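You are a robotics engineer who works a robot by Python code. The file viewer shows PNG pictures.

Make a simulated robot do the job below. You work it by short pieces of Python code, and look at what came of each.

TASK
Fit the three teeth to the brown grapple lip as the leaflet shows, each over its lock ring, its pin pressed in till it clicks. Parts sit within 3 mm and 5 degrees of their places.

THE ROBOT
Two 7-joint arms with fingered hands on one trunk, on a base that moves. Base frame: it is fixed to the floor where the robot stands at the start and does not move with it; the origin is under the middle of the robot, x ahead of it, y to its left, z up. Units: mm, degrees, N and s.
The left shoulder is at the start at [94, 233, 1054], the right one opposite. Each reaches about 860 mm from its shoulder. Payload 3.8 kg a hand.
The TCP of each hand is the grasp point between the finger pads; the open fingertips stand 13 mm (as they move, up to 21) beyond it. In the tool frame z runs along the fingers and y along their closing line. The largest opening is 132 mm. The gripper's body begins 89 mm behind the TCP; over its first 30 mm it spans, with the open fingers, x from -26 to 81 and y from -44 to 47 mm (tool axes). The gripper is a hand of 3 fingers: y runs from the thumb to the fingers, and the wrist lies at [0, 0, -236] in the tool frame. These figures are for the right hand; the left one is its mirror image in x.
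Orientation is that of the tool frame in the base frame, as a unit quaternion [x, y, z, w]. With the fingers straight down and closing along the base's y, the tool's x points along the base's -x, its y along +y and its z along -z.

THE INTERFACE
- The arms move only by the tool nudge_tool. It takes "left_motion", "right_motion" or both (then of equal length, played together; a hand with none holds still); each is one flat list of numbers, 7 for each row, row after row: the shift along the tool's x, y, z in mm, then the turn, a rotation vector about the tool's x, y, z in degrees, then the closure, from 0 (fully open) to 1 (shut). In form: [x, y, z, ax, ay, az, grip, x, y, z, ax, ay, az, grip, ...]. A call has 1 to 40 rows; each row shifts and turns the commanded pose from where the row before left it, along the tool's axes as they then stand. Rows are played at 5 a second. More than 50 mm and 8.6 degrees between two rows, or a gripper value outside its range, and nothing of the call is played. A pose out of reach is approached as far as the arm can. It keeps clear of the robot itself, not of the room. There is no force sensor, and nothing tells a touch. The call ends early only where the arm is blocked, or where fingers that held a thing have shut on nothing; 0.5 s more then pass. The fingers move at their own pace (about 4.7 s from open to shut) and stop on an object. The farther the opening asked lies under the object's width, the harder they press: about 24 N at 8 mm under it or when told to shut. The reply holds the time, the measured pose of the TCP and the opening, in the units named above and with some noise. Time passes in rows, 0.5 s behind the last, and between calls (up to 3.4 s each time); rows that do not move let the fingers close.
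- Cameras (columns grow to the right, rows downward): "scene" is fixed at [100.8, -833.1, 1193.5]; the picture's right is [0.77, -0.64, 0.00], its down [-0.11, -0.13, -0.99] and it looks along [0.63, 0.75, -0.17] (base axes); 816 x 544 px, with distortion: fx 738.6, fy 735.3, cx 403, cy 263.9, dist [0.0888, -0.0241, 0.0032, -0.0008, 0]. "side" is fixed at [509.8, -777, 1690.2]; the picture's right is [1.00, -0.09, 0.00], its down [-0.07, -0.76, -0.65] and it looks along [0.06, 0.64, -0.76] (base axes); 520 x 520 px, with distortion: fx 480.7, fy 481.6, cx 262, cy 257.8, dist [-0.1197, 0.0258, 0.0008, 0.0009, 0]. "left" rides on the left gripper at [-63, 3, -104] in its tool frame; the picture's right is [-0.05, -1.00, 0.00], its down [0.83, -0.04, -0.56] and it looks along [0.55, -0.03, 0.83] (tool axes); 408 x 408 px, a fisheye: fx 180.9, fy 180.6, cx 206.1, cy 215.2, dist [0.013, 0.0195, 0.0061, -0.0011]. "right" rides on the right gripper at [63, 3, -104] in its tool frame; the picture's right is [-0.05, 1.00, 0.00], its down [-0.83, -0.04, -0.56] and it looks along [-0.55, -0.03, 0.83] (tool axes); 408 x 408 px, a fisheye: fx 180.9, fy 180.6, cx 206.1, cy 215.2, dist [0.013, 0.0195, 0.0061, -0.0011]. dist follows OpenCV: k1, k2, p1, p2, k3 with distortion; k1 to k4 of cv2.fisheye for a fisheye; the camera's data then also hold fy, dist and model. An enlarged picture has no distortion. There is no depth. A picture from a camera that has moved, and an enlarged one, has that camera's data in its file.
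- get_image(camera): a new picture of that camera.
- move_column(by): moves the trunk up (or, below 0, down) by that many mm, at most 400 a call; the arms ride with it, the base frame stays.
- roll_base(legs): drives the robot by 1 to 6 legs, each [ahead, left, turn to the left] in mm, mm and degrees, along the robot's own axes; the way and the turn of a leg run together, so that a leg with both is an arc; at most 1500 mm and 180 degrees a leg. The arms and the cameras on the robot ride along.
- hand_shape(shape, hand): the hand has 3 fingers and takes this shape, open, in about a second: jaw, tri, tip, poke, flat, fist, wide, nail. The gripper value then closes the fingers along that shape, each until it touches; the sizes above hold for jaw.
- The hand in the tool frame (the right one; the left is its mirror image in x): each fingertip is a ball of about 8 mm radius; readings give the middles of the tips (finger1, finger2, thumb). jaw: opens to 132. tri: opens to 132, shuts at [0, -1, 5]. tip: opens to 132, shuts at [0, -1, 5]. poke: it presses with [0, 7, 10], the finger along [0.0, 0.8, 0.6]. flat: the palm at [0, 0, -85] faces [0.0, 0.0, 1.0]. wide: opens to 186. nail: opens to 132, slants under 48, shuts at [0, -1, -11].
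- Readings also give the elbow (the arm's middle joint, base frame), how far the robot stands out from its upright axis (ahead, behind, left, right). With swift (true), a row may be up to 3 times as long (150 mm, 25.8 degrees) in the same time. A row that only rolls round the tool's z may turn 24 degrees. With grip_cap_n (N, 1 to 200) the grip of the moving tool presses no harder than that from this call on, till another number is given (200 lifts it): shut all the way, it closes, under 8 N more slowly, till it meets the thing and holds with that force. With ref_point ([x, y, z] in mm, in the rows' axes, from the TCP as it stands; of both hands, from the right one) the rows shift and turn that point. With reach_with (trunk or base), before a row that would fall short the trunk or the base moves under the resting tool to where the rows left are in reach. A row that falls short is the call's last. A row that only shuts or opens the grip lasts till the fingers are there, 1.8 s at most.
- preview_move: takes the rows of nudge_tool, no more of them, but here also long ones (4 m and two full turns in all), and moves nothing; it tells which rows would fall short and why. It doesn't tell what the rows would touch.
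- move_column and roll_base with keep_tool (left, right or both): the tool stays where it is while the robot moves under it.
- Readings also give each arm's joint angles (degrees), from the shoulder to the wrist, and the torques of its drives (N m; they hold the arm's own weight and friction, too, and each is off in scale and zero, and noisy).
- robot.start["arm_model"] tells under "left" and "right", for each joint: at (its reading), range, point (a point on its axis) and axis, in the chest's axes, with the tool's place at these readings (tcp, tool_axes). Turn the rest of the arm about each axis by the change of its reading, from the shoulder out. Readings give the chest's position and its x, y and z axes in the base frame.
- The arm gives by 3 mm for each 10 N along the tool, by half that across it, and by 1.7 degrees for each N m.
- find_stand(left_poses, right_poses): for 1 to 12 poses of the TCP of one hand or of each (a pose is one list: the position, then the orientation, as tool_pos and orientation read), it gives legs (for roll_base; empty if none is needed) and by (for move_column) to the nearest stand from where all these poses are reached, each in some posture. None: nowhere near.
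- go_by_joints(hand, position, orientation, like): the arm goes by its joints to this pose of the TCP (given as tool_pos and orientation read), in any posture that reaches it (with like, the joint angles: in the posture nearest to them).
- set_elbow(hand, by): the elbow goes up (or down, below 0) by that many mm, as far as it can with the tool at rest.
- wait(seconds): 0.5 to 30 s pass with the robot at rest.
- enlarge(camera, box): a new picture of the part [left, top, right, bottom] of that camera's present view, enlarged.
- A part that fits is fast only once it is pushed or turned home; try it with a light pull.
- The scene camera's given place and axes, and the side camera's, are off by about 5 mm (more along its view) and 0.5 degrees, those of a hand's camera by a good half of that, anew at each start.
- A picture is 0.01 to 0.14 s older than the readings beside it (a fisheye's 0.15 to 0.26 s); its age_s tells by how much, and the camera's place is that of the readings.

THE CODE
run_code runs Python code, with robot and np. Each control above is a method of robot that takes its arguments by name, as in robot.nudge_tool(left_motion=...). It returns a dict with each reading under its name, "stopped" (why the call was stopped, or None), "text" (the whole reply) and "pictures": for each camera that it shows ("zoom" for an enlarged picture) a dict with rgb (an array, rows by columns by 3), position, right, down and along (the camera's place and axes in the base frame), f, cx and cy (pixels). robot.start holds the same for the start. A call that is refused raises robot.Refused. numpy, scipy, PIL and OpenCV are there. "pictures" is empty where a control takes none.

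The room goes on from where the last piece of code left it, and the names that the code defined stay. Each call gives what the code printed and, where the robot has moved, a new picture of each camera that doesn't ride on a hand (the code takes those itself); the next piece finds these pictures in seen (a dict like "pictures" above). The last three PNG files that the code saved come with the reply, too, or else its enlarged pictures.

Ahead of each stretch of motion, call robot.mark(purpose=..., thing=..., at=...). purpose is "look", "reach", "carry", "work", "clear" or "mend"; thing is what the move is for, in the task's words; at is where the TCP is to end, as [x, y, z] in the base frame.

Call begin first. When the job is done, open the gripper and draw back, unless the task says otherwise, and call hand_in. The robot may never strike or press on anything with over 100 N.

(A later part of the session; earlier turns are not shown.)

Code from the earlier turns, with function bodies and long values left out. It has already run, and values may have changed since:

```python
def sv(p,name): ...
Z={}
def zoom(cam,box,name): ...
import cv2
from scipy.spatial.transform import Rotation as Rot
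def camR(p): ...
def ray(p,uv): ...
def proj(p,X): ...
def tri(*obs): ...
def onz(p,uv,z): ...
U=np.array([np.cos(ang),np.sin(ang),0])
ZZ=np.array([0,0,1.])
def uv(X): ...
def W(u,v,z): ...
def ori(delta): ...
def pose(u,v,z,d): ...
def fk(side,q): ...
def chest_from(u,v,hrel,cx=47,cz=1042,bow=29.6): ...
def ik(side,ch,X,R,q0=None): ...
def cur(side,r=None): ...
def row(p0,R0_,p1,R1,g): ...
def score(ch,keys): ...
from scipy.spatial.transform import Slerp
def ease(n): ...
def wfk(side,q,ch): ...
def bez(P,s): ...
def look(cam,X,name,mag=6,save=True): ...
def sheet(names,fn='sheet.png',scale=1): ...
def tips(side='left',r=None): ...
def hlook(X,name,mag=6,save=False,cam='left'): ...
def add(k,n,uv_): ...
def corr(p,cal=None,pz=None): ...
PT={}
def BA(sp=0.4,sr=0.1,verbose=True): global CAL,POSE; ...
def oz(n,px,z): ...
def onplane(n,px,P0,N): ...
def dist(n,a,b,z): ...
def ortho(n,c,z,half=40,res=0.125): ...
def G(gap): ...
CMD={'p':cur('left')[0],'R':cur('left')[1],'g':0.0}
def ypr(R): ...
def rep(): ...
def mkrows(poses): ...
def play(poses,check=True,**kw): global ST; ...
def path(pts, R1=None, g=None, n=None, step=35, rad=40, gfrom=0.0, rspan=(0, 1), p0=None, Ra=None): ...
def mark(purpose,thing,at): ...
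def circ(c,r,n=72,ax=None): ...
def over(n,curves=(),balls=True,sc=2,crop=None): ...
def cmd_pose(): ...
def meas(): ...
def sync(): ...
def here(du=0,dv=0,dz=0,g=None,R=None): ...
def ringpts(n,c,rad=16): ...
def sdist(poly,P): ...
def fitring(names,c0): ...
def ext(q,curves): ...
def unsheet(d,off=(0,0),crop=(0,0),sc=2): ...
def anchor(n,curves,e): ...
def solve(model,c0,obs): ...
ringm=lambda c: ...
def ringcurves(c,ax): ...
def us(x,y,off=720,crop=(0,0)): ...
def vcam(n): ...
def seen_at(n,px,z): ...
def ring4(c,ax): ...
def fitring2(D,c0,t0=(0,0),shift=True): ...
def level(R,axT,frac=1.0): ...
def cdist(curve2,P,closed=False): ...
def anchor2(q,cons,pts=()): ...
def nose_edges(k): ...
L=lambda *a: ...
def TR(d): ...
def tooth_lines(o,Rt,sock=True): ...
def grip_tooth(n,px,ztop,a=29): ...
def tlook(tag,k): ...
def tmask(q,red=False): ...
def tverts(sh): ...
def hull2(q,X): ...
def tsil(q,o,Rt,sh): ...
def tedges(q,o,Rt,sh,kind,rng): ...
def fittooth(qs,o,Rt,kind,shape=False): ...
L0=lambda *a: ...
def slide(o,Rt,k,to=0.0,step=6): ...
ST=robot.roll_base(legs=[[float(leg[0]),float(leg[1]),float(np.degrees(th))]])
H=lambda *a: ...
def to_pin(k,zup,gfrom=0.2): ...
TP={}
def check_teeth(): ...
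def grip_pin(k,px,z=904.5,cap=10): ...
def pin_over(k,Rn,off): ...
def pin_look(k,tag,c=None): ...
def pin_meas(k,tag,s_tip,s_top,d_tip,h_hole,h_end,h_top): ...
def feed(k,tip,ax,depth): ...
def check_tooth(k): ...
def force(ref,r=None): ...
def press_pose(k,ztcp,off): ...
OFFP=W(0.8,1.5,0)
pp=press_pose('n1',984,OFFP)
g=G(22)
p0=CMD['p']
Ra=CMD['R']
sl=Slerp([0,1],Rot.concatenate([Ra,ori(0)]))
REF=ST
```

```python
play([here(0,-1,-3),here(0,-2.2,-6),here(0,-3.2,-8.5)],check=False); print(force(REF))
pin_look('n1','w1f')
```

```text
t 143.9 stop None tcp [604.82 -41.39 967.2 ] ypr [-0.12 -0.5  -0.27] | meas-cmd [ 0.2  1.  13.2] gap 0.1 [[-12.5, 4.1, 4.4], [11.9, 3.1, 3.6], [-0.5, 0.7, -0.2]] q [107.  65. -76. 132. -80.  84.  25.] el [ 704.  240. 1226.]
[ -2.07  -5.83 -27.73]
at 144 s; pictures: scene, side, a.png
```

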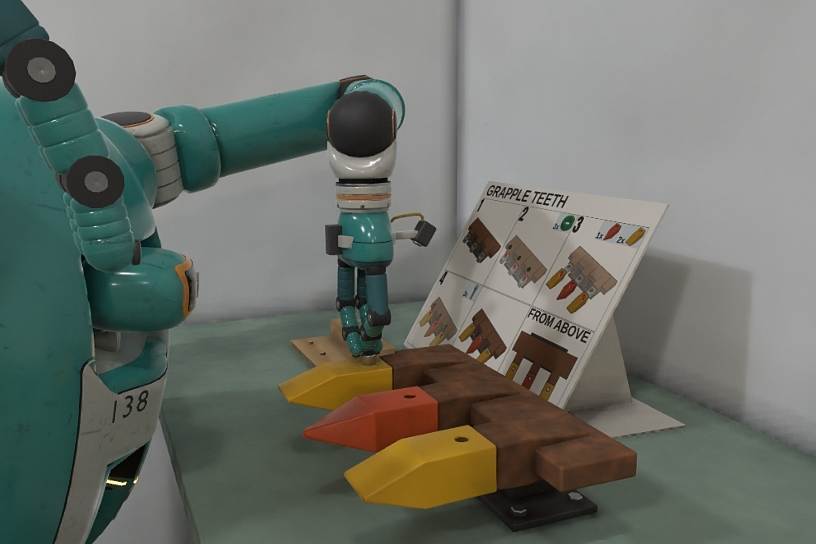

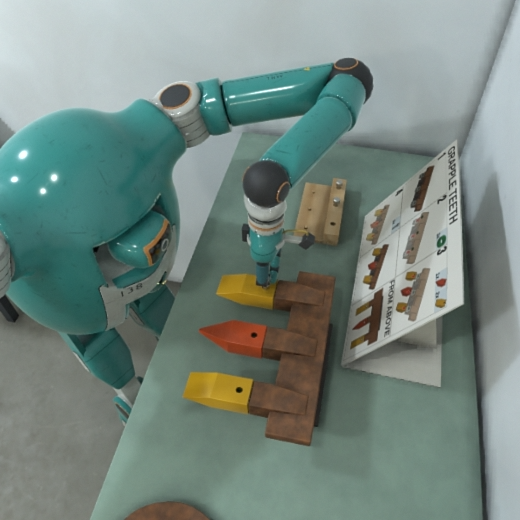

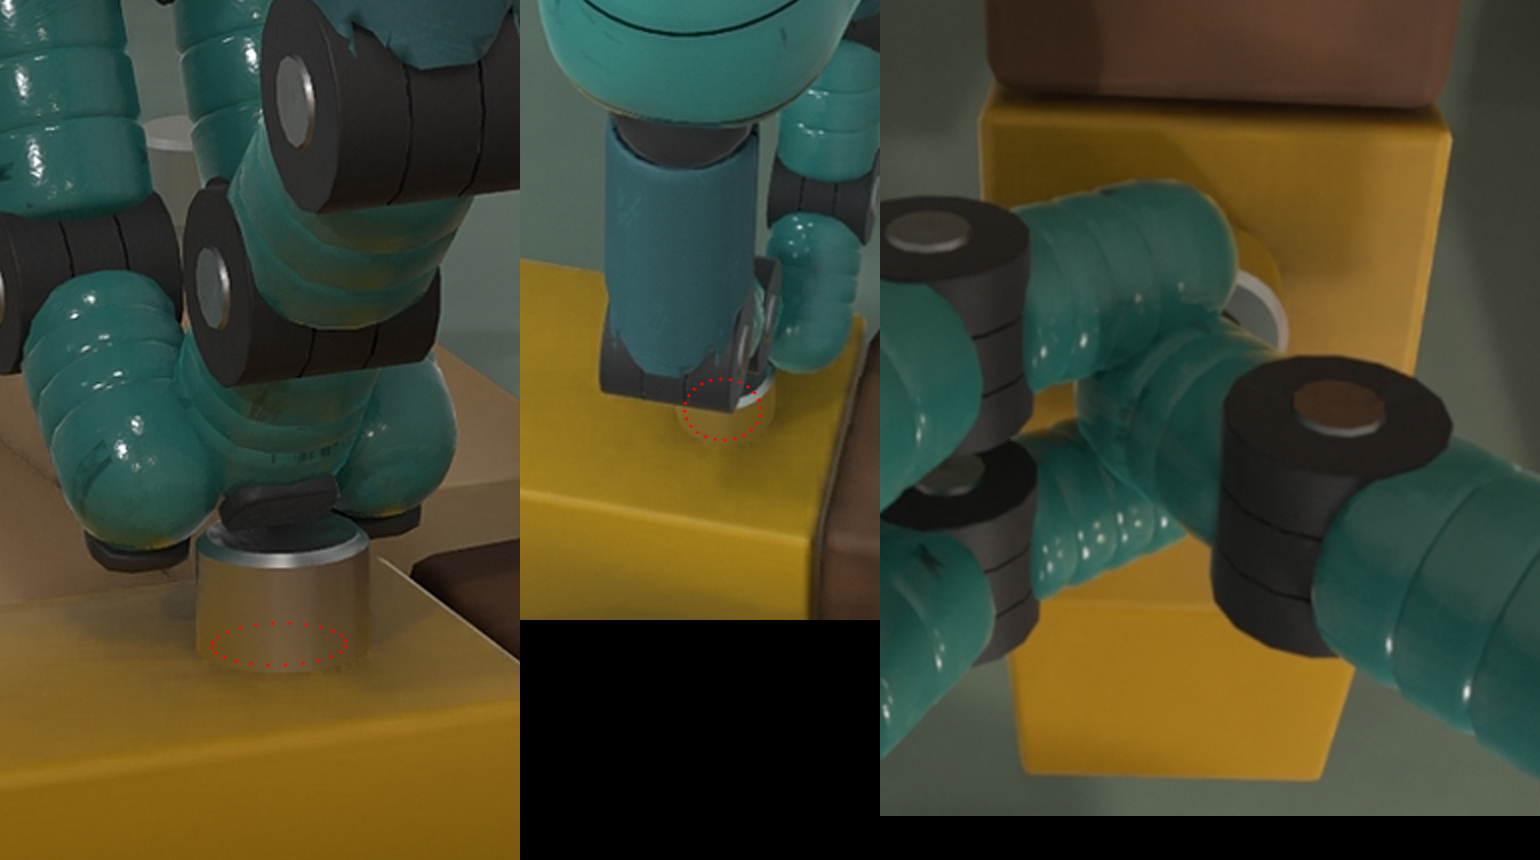

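```python
def pull_test(k,off,tag):
    global REF
    c=uv(CMD['p']); t=uv(PT[k]-off)+[0,-2.3,0]; g=G(30); R=ori(0)
    mark('work','pin',(t[0],t[1],966))
    play([(W(c[0],c[1]+1,964),R,1.0),(W(c[0],c[1],971),R,1.0),(W(t[0],t[1],973),R,g),(W(t[0],t[1],973),R,g),(W(t[0],t[1],971),R,g),(W(t[0],t[1],966),R,g),(W(t[0],t[1],960),R,g),(W(t[0],t[1],957),R,g),(W(t[0],t[1],957),R,1.0)],check=False,grip_cap_n=200); print(force(REF))
    look('scene',PT[k]+20*ZZ,tag+'0',save=False)
    play([here(0,0,z) for z in (3,6,9)],check=False); print(force(REF))
    look('scene',PT[k]+20*ZZ,tag+'1',save=False); hlook(PT[k]+15*ZZ,tag+'h',4)
    sheet([over(tag+'0',[],False,crop=(270,130,550,430)),over(tag+'1',[],False,crop=(270,130,550,430)),tag+'h'],'a.png')
pull_test('n1',W(0.9,1.5,0),'x1')
```

```text
t 147.7 stop None tcp [603.63 -45.32 957.8 ] ypr [-0.01 -0.11  0.02] | meas-cmd [-0.7   0.87  0.8 ] gap 10.9 [[-12.0, 9.1, 4.1], [11.9, 4.1, 4.2], [-0.4, -13.4, 1.9]] q [106.  64. -76. 132. -81.  84.  26.] el [ 706.  235. 1219.]
[ 0.71 -1.92 -0.25]
t 148.9 stop None tcp [604.2  -45.14 966.9 ] ypr [-0.01 -0.02 -0.11] | meas-cmd [-0.12  1.05  0.9 ] gap 2.0 [[-12.0, 0.4, 2.2], [12.4, -0.3, 3.1], [-0.1, -7.0, 0.7]] q [107.  64. -75. 132. -80.  84.  25.] el [ 703.  237. 1226.]
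[-0.62  0.92  0.15]
at 149 s; pictures: scene, side, a.png
```

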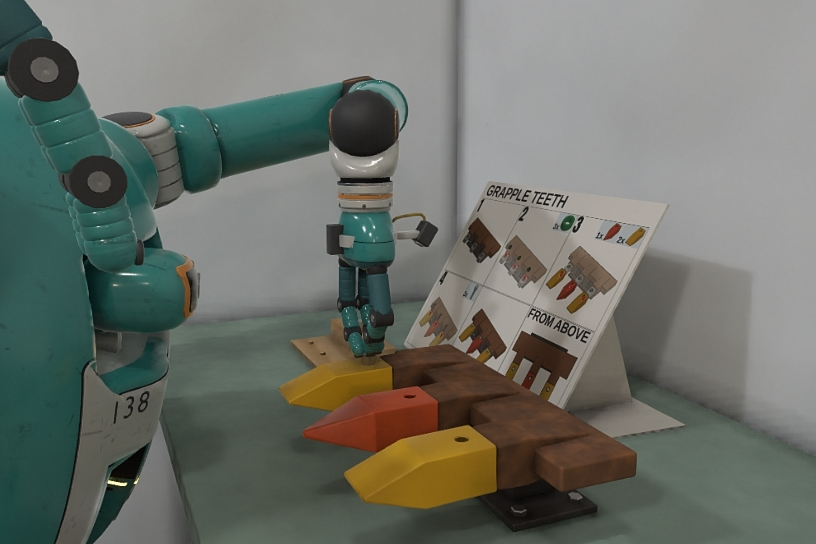

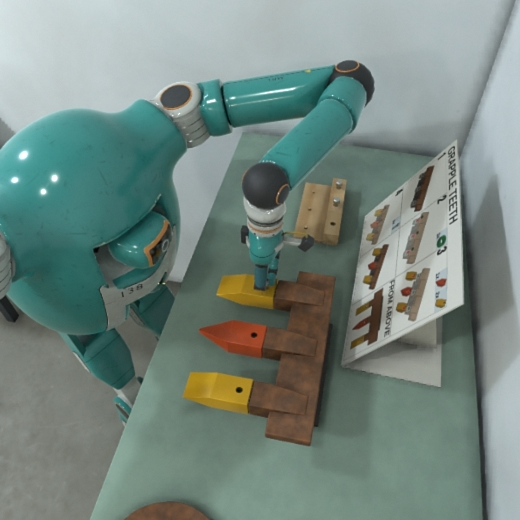

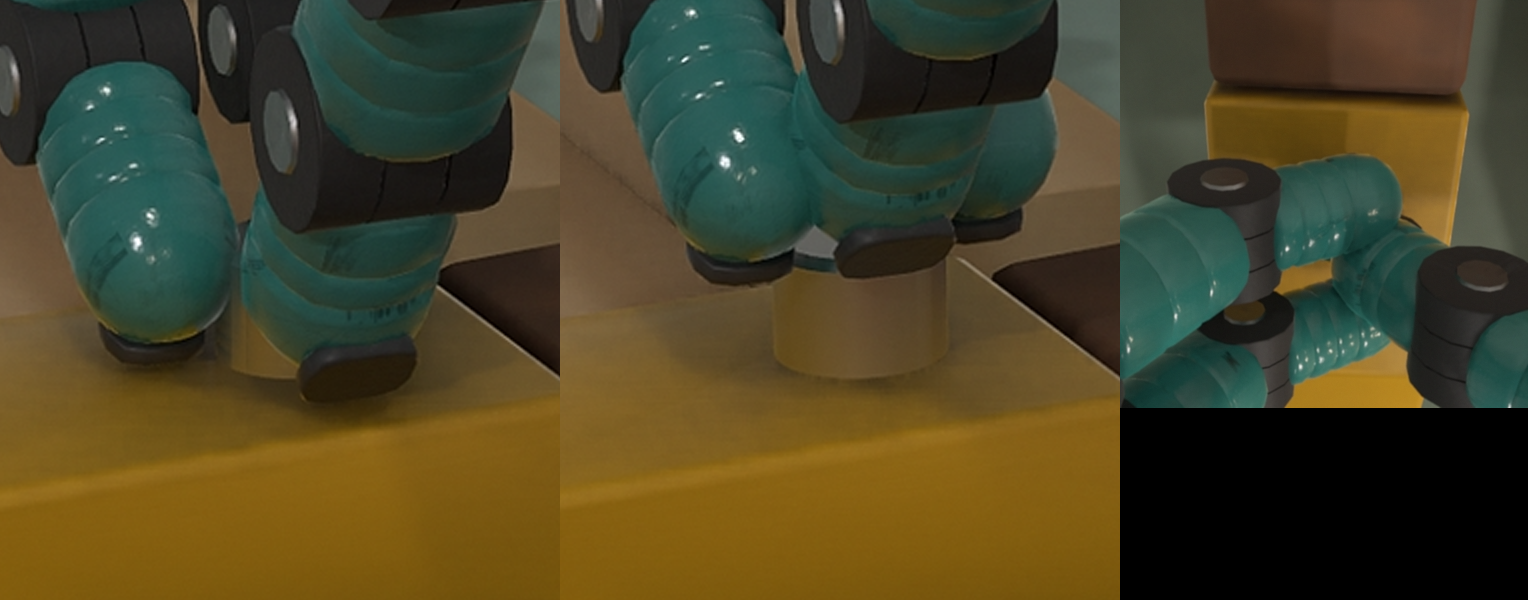

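```python
def to_pin(k,first):
    tg=uv(PT[k]-W(1.2,3.3,0)); c0=uv(CMD['p']); mark('reach','pin',(tg[0],tg[1],905)); g=G(34)
    play(first+path([(c0[0],c0[1],1000),(672,0,998),(tg[0],tg[1]-10,975),(tg[0],tg[1],950),(tg[0],tg[1],931)],ori(0),g,step=28,rad=36)+[(W(tg[0],tg[1],926),ori(0),g)])
    hlook(PT[k],k+'_h',4); look('scene',PT[k]+10*ZZ,k+'_s',save=False); cv=[circ(PT[k],7.2)]
    sheet([over(k+'_s',cv,False,crop=(230,110,590,430)),over(k+'_h',cv,False)],'a.png')
to_pin('pin2',[here(0,0,0.5,G(34))])
check_tooth('n1')
look('scene',PT['n1']+10*ZZ,'e1_s',save=False); look('side',PT['n1']+10*ZZ,'e1_d',save=False)
cv=[circ(PT['n1']+18*ZZ,7.2,24)]
sheet([over('e1_s',cv,False,crop=(280,150,540,380),sc=3),over('e1_d',cv,False,crop=(170,150,370,380),sc=3)],'b.png')
```

```text
t 153.1 stop None tcp [709.97 274.07 927.3 ] ypr [-0.01 -0.02 -0.11] | meas-cmd [-1.55  0.39  1.3 ] gap 34.5 [[-11.6, 25.0, 5.2], [11.6, 24.6, 5.3], [-0.2, -25.9, 4.0]] q [ 87. 121. -86. 126. -79.  69. -42.] el [ 501.  463. 1265.]
tooth [604.43 -42.67 944.26] ypr [ 0.03 -1.51  0.82] med 0.113 [115, 158] 
n1 [-0.79 -0.28  7.8 ]
at 153 s; pictures: scene, side, a.png, b.png
```

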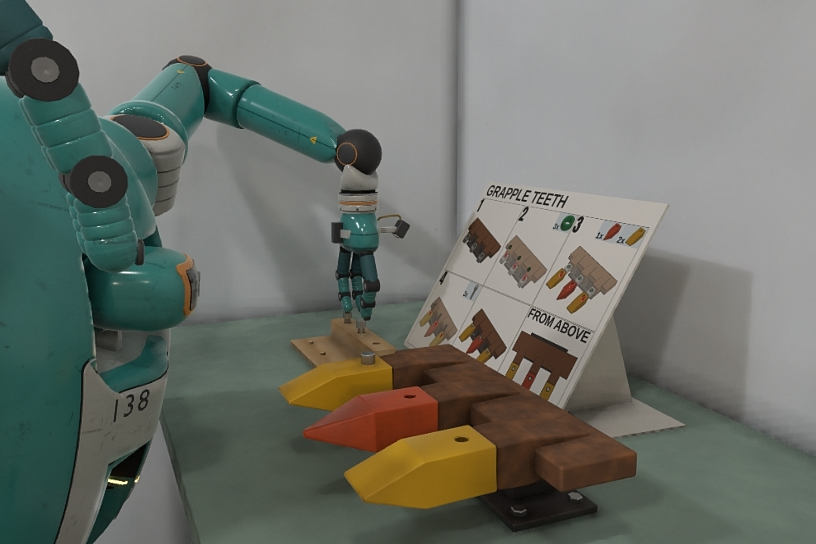

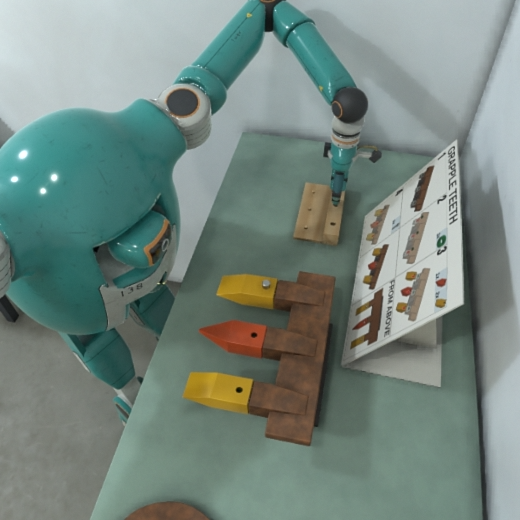

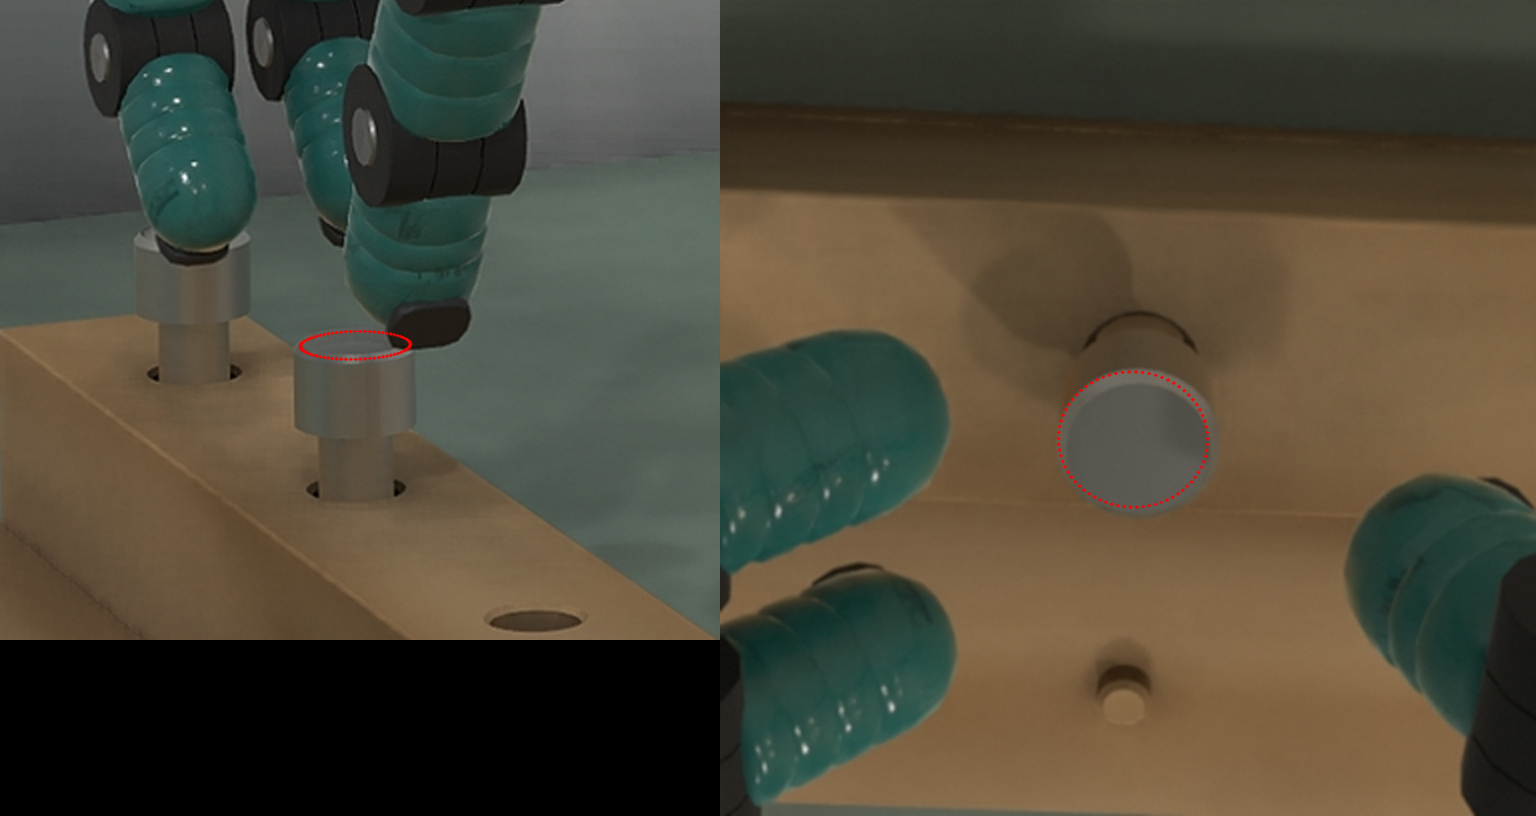

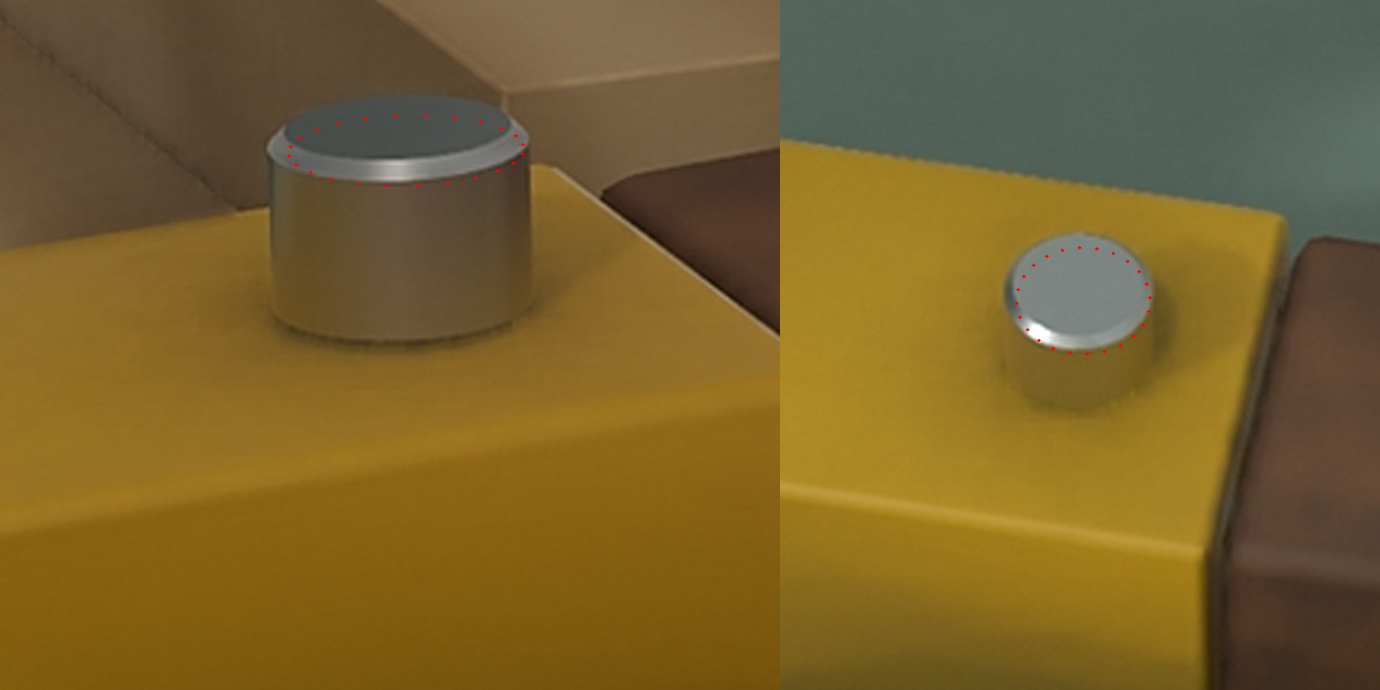

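```python
def elev(n,k,half=(14,12),res=0.05,zc=949):
    q=corr(n); d=PT[k]-q['position']; d[2]=0; d/=np.linalg.norm(d); s=np.cross(d,ZZ); c=PT[k]*[1,1,0]-8*d
    a=np.arange(-half[0],half[0],res); z=zc-np.arange(-half[1],half[1],res); A,Zz=np.meshgrid(a,z)
    m=proj(q,(c+A[...,None]*s+Zz[...,None]*ZZ).reshape(-1,3)).reshape(*A.shape,2).astype(np.float32)
    im=cv2.remap(np.asarray(q['rgb']).astype(np.uint8),m[...,0],m[...,1],cv2.INTER_CUBIC); im=np.clip(im*1.6,0,255).astype(np.uint8)
    for zz in range(int(zc-half[1])+1,int(zc+half[1])):
        y=int((zc+half[1]-zz)/res); im[y,im.shape[1]//2-(14 if zz%5==0 else 5):im.shape[1]//2+(14 if zz%5==0 else 5)]=(255,0,0)
    return im
sheet([elev(n,'n1',(9.5,12)) for n in ('w1f_s','x10','x11','e1_s')],'a.png')
```

```text
at 153 s; pictures: a.png
```

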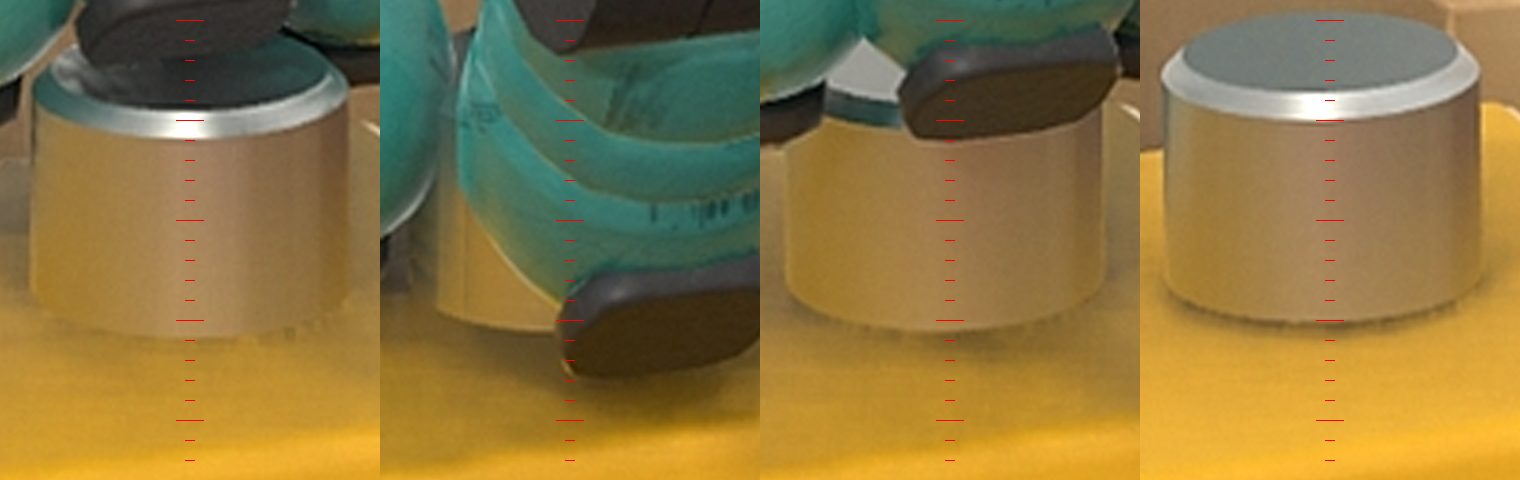

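```python
grip_pin('pin2',us(1137,446))
assert 6<ST['left_finger_gap']<12
check_tooth('n2')
PTIP=np.array([-0.3,1.5,50.0]); Rn=Rot.from_rotvec(np.radians(1.5)*U)*ori(0)
tg=pin_over('n2',Rn,W(0.5,1.3,0.4)); c0=uv(CMD['p']); mark('carry','pin',tg)
lift=[here(0,0,z) for z in (4,12,23,37)]
play(lift+path([(c0[0],c0[1],985),(690,130,1028),(tg[0],tg[1],1034),tg],Rn,step=25,rad=40,p0=lift[-1][0]))
REF=ST
pin_look('n2','w2')
```

```text
pin in tool [-1.68  1.22 20.9 ]
[ 1.68 -1.08  0.  ]
t 156.0 stop None tcp [712.58 273.41 905.6 ] ypr [-0.01 -0.02 -0.11] | meas-cmd [-0.61  0.81  1.1 ] gap 6.7 [[-12.3, 11.7, 4.6], [11.6, 13.7, 5.3], [-0.3, -10.4, 4.2]] q [ 85. 119. -87. 126. -81.  66. -41.] el [ 512.  457. 1259.]
tooth [ 605.09 -153.24  944.43] ypr [-0.25 -0.55 -0.02] med 0.088 [92, 128] 
n2 [-0.16 -0.68  7.94]
[ 604.29 -157.34 1000.98]
t 161.5 stop None tcp [ 604.92 -157.83 1000.5 ] ypr [-0.12 -0.    1.51] | meas-cmd [ 0.63 -0.48 -0.48] gap 6.7 [[-12.3, 11.7, 4.6], [11.6, 11.5, 5.5], [-0.3, -10.4, 4.2]] q [114.  44. -75. 110. -76.  89.  24.] el [ 702.  119. 1239.]
at 161 s; pictures: scene, side, a.png
```

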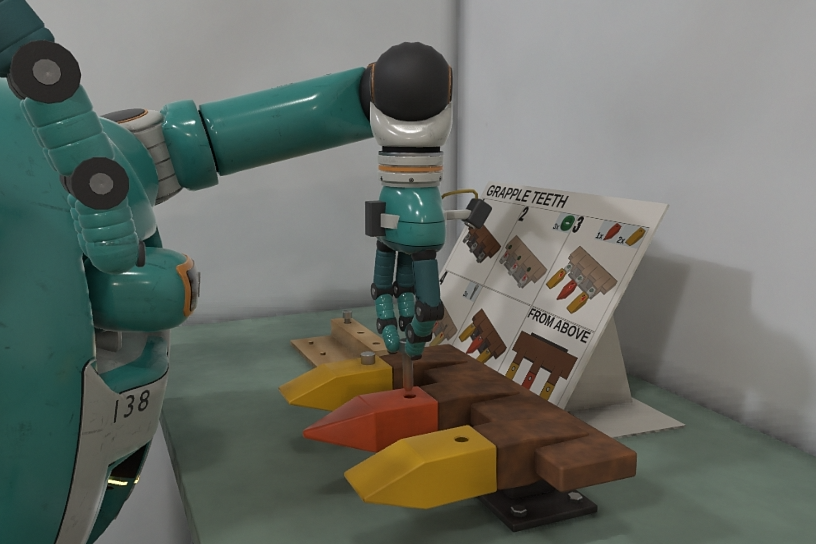

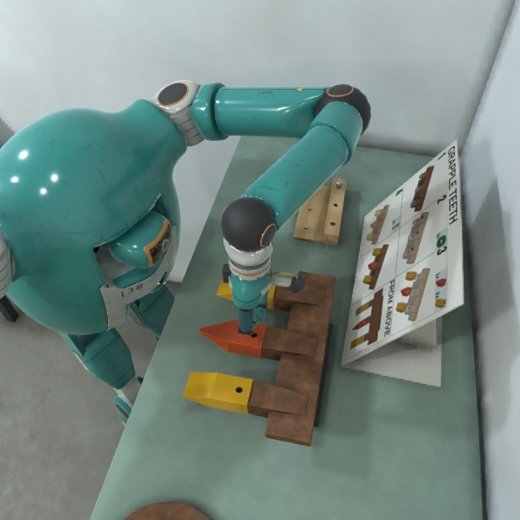

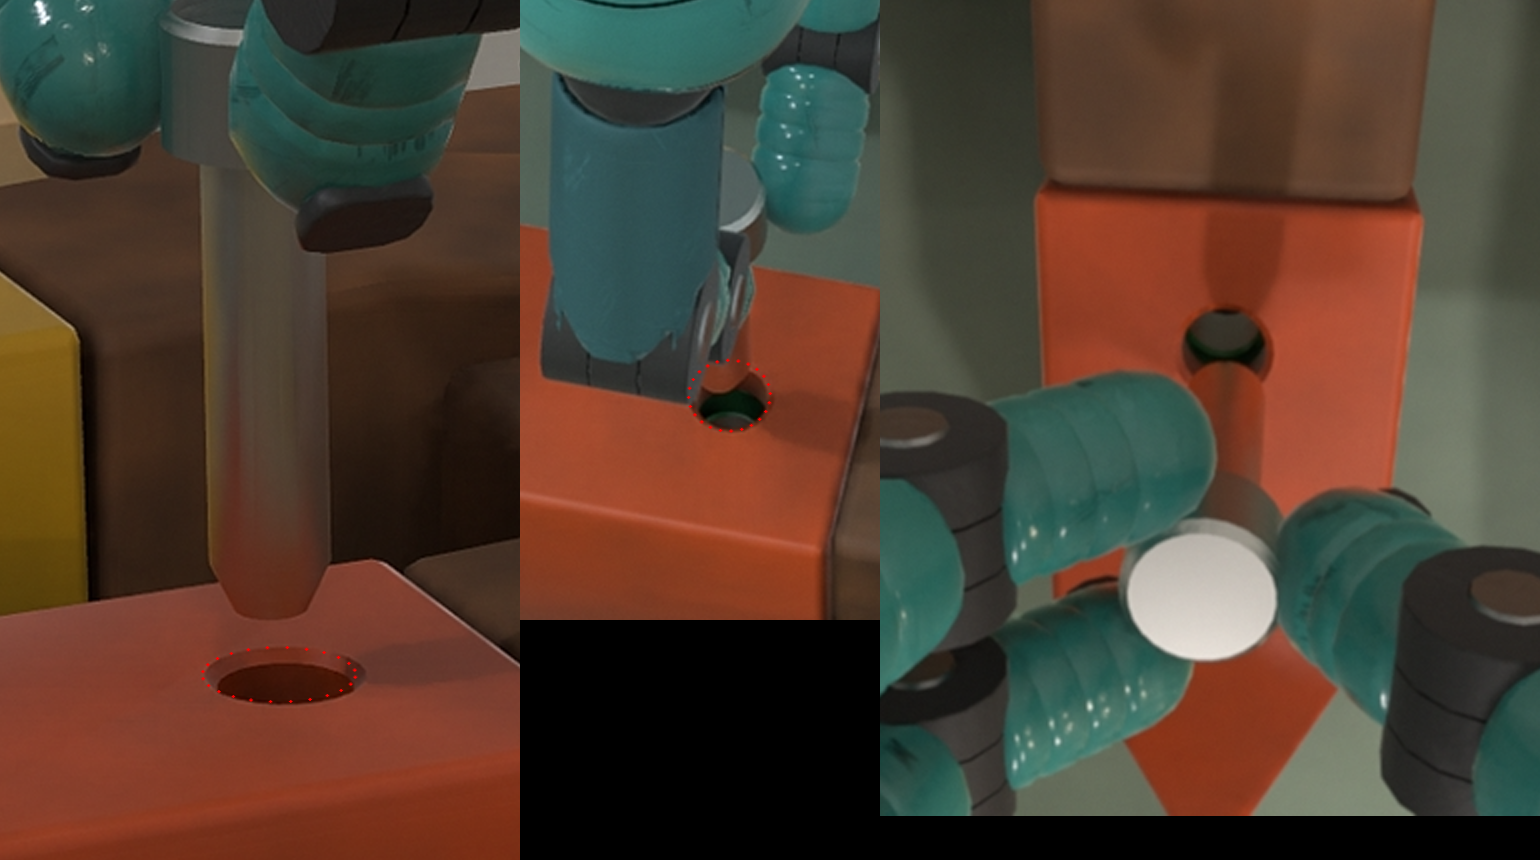

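```python
TP['n2']=(TP['n2'][0]+0.45*U,TP['n2'][1])
tip,ax=pin_meas('n2','w2',(271,607),(262,10),(722,380),(1228,348),(1227,396),(1202,596))
assert np.linalg.norm((tip-TP['n2'][0])[:2])<3 and ax[2]>0.995
ps=feed('n2',tip,ax,34); mark('work','pin',uv(ps[-1][0])); play(ps); print(force(REF))
pin_look('n2','w2b')
```

```text
cam shift [-1.7   0.73  0.67] res [-0.1  0.2]
tip-hole [-1.38 -0.66  6.  ] lean [-0.28  1.1 ] res [-0.01  0.18 -0.76 -0.91  1.12 -1.35  0.42 -2.14 -0.27 -1.64]
t 163.9 stop None tcp [ 604.64 -159.28  967.  ] ypr [-0.24  0.25  2.4 ] | meas-cmd [-1.17 -1.9   6.18] gap 7.1 [[-12.9, 9.8, 4.0], [11.5, 10.8, 5.0], [0.6, -10.7, 2.8]] q [111.  43. -78. 110. -79.  88.  24.] el [ 703.  118. 1222.]
[ -0.16  -0.53 -16.51]
at 164 s; pictures: scene, side, a.png
```

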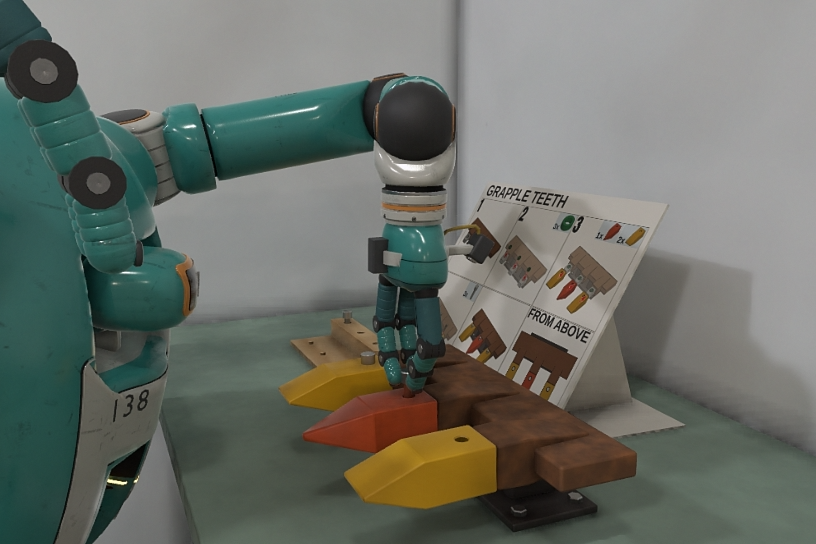

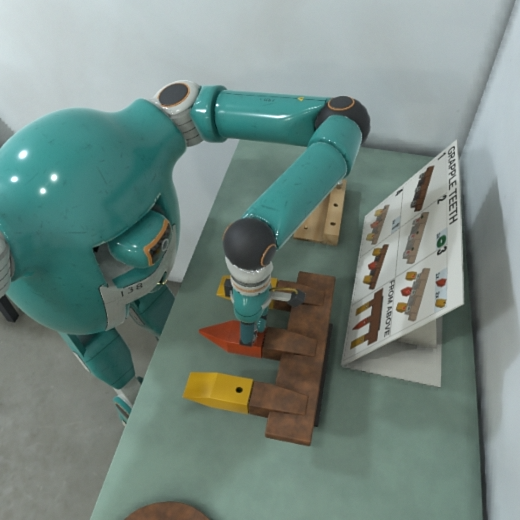

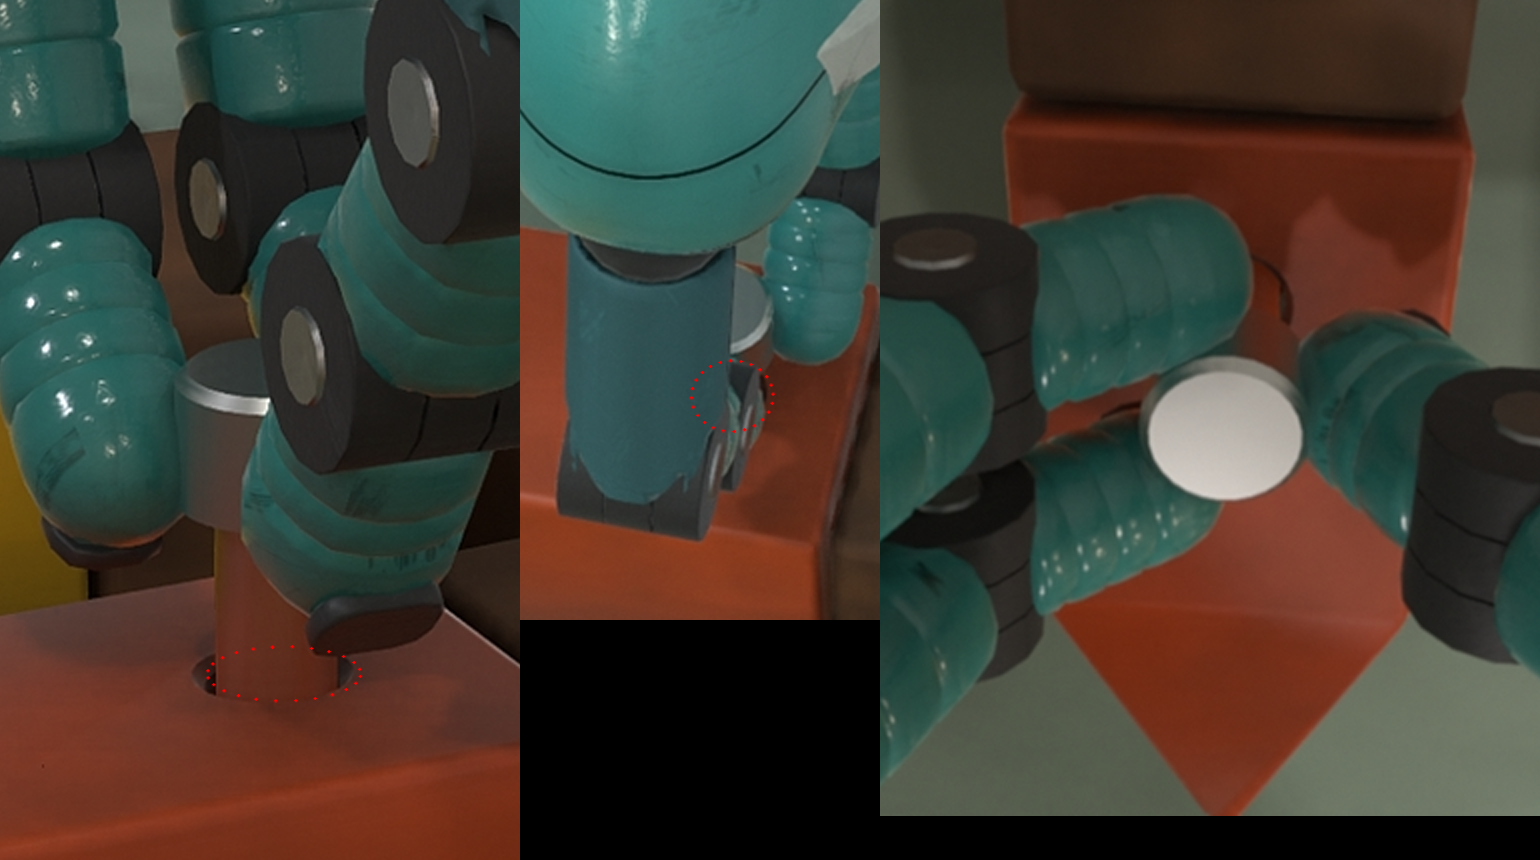

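```python
def over_head(k,off,ztcp):
    global REF
    pp=W(*(uv(PT[k])*[1,1,0]+[0,3.0,ztcp]))-off; g=G(22); p0=CMD['p']; sl=Slerp([0,1],Rot.concatenate([CMD['R'],ori(0)]))
    mark('work','pin',uv(pp)*[1,1,0]+[0,0,966])
    play([here(0,0,4.5,g),here(0,0,6,g),here(0,0,10,g),(p0+(pp-p0)*[.4,.4,.72],sl(0.5),g),(pp,ori(0),g),(pp,ori(0),1.0)],check=False,grip_cap_n=200); REF=ST
over_head('n2',W(-0.2,0.7,0),988)
pin_look('n2','w2c')
```

```text
t 166.8 stop None tcp [ 605.73 -150.25  990.5 ] ypr [-0.12  0.    0.  ] | meas-cmd [ 0.28 -0.    2.5 ] gap 0.0 [[-12.0, 4.0, 4.9], [11.3, 4.3, 3.6], [-0.4, -4.0, 3.0]] q [112.  46. -75. 113. -78.  88.  25.] el [ 706.  129. 1230.]
at 167 s; pictures: scene, side, a.png
```

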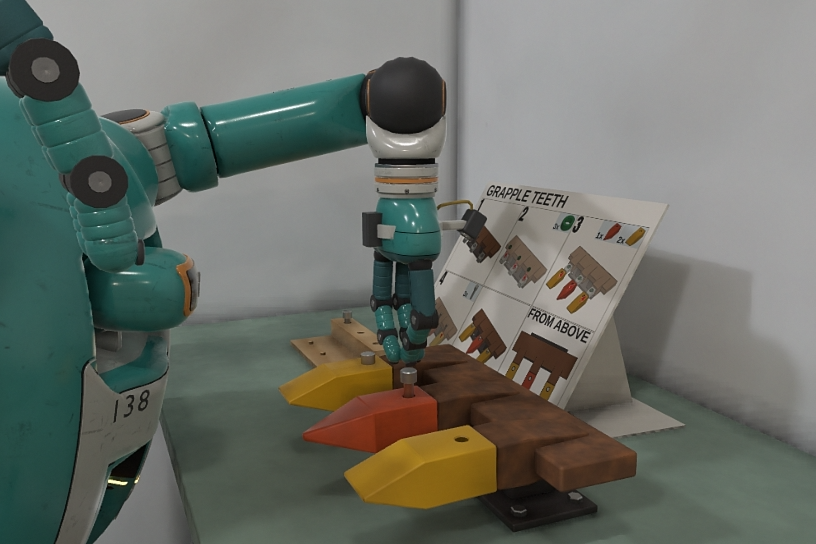

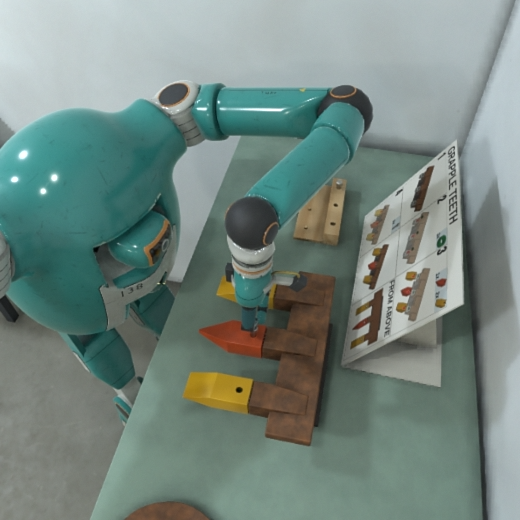

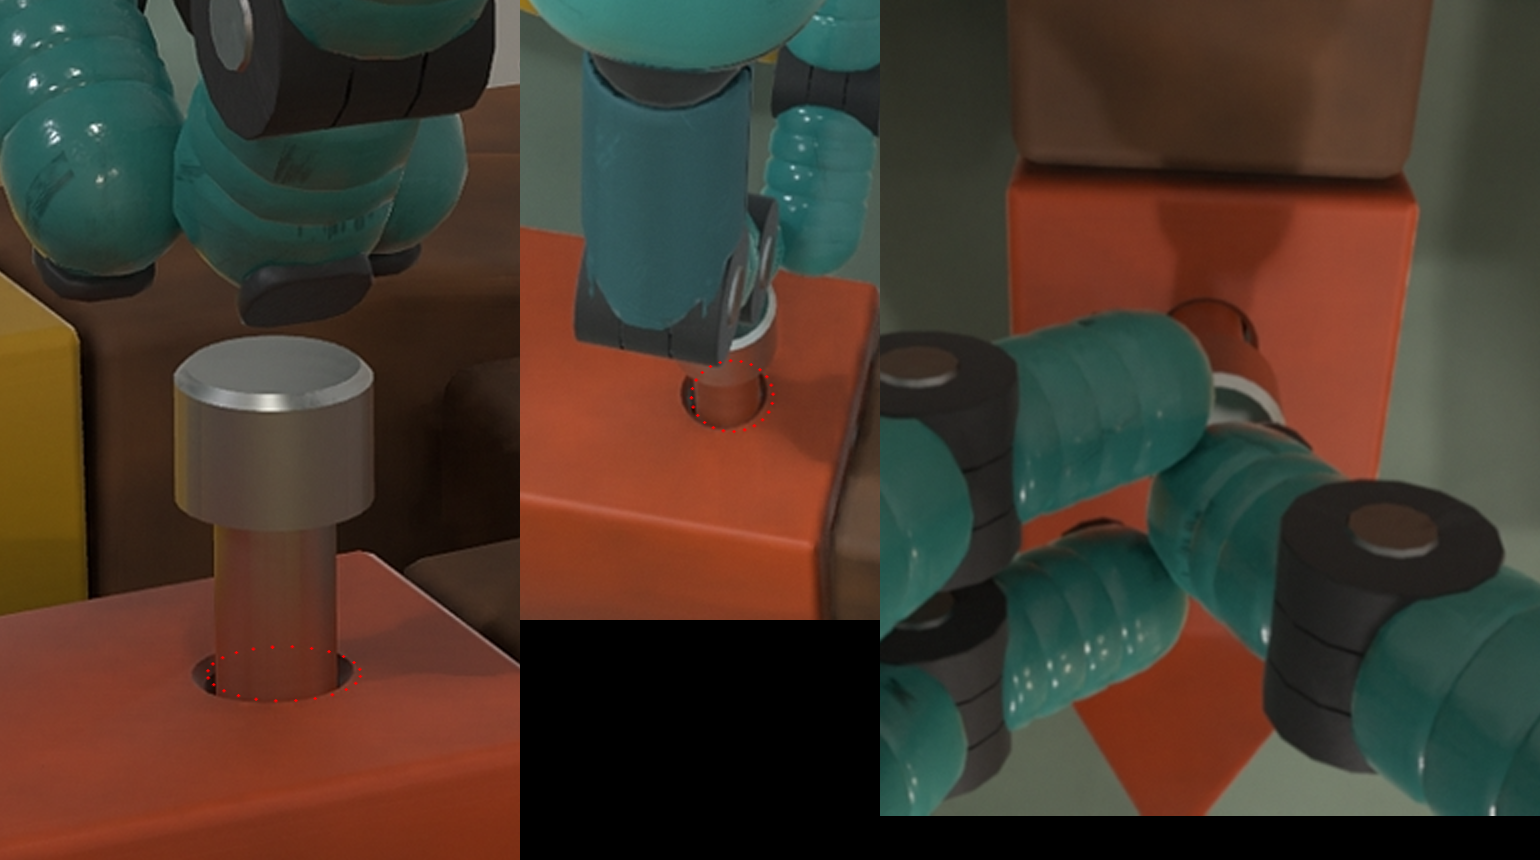

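```python
def press(du,dv,zend=951):
    dz=CMD['p'][2]-zend; n=int(np.ceil(dz/4.2)); play([here(du,dv,-dz*s) for s in ease(n)],check=False); print(force(REF))
press(-1.0,0.3)
pin_look('n2','w2d')
sheet([elev('w2d_s','n2',(11,12)),elev('w1f_s','n1',(11,12))],'b.png')
```

```text
t 168.8 stop None tcp [ 604.98 -149.54  965.6 ] ypr [-0.   -0.41 -0.4 ] | meas-cmd [ 0.53  0.41 14.6 ] gap 0.0 [[-12.1, 3.2, 4.2], [11.9, 2.4, 2.9], [-0.1, 0.7, -0.9]] q [110.  46. -77. 113. -82.  86.  26.] el [ 707.  130. 1219.]
[ -2.99  -4.04 -32.24]
at 169 s; pictures: scene, side, a.png, b.png
```

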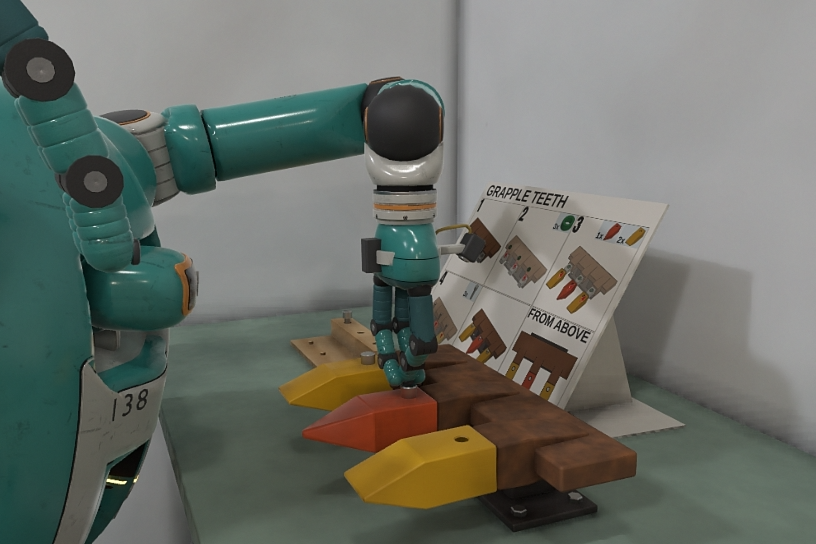

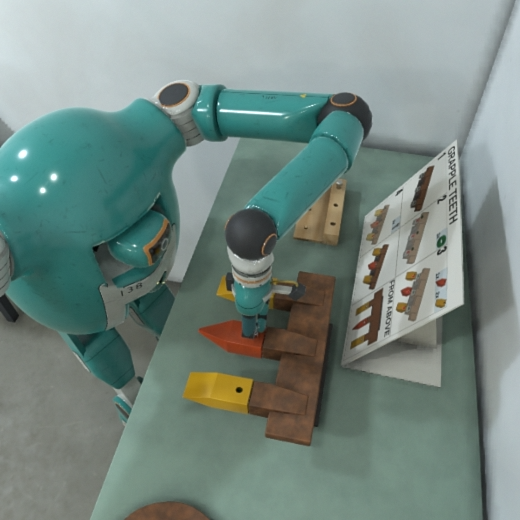

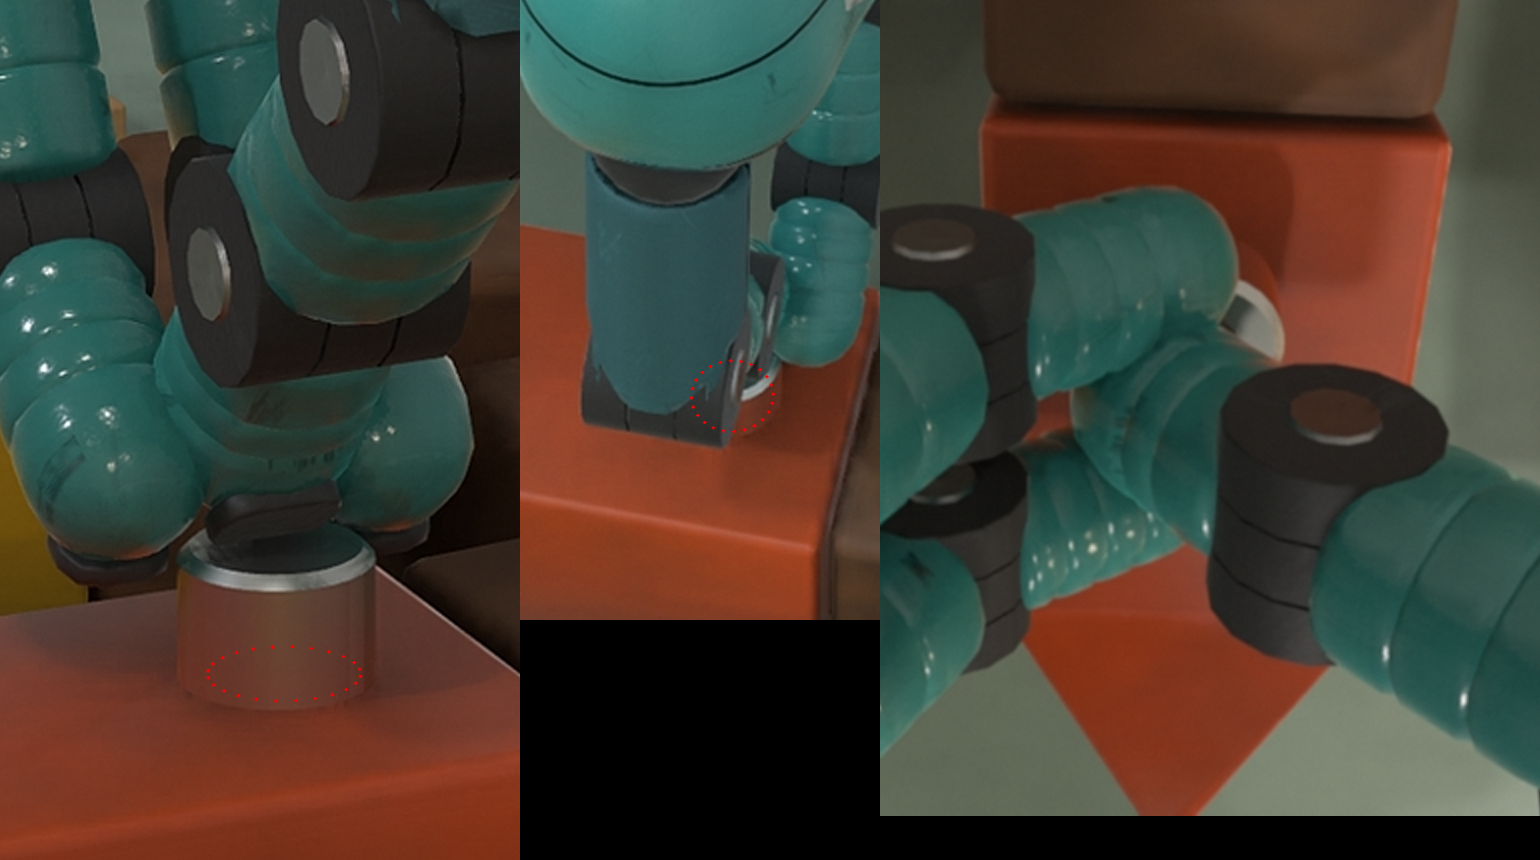

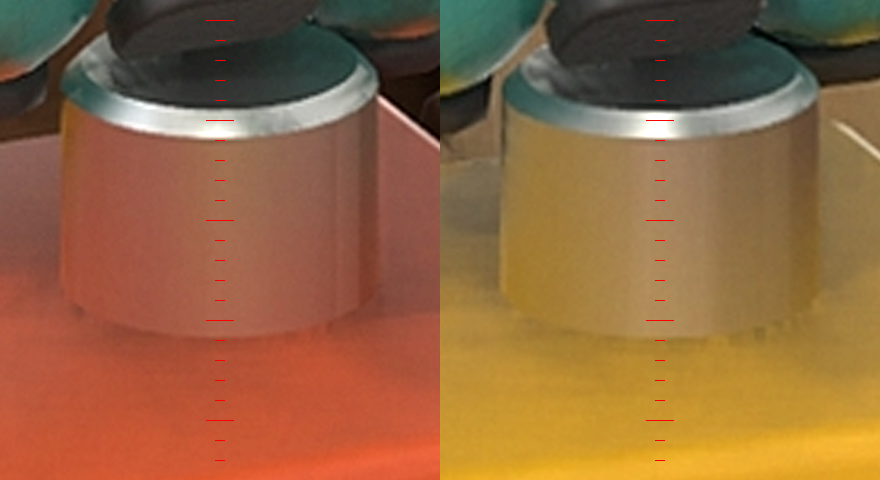

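```python
def pull_test(k,off,tag,cap=200,up=(2,4,6)):
    c=uv(CMD['p']); t=uv(PT[k]-off)+[0,-2.3,0]; g=G(30); R=ori(0)
    mark('work','pin',(t[0],t[1],963))
    play([(W(c[0],c[1],962),R,1.0),(W(c[0],c[1],971),R,1.0),(W(t[0],t[1],973),R,g),(W(t[0],t[1],973),R,g),(W(t[0],t[1],969),R,g),(W(t[0],t[1],962),R,g),(W(t[0],t[1],956.5),R,g),(W(t[0],t[1],956.5),R,1.0)],check=False,grip_cap_n=cap); print(force(REF))
    look('scene',PT[k]+20*ZZ,tag+'0',save=False)
    play([here(0,0,z) for z in up],check=False); print(force(REF))
    look('scene',PT[k]+20*ZZ,tag+'1',save=False); hlook(PT[k]+15*ZZ,tag+'h',4)
    sheet([elev(tag+'0',k,(18,16),0.07),elev(tag+'1',k,(18,16),0.07),tag+'h'],'a.png')
pull_test('n2',W(0.5,0.7,0),'x2',16,(2,4.5,7))
```

```text
t 172.8 stop None tcp [ 604.09 -154.11  958.  ] ypr [-0.01 -0.08  0.24] | meas-cmd [-0.66  1.45  1.5 ] gap 12.1 [[-11.8, 10.1, 4.2], [12.3, 6.1, 4.4], [0.1, -13.7, 1.7]] q [110.  44. -78. 112. -82.  85.  26.] el [ 708.  122. 1213.]
[ 0.13 -3.28 -3.25]
t 173.9 stop None tcp [ 603.79 -153.47  963.5 ] ypr [-0.01 -0.11  0.02] | meas-cmd [-0.96  2.08  0.  ] gap 5.0 [[-11.4, 7.7, 4.6], [12.2, 0.3, 2.7], [-0.1, -7.1, -0.2]] q [110.  44. -78. 112. -81.  86.  26.] el [ 708.  124. 1221.]
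[ 0.29 -2.15  1.07]
at 174 s; pictures: scene, side, a.png
```

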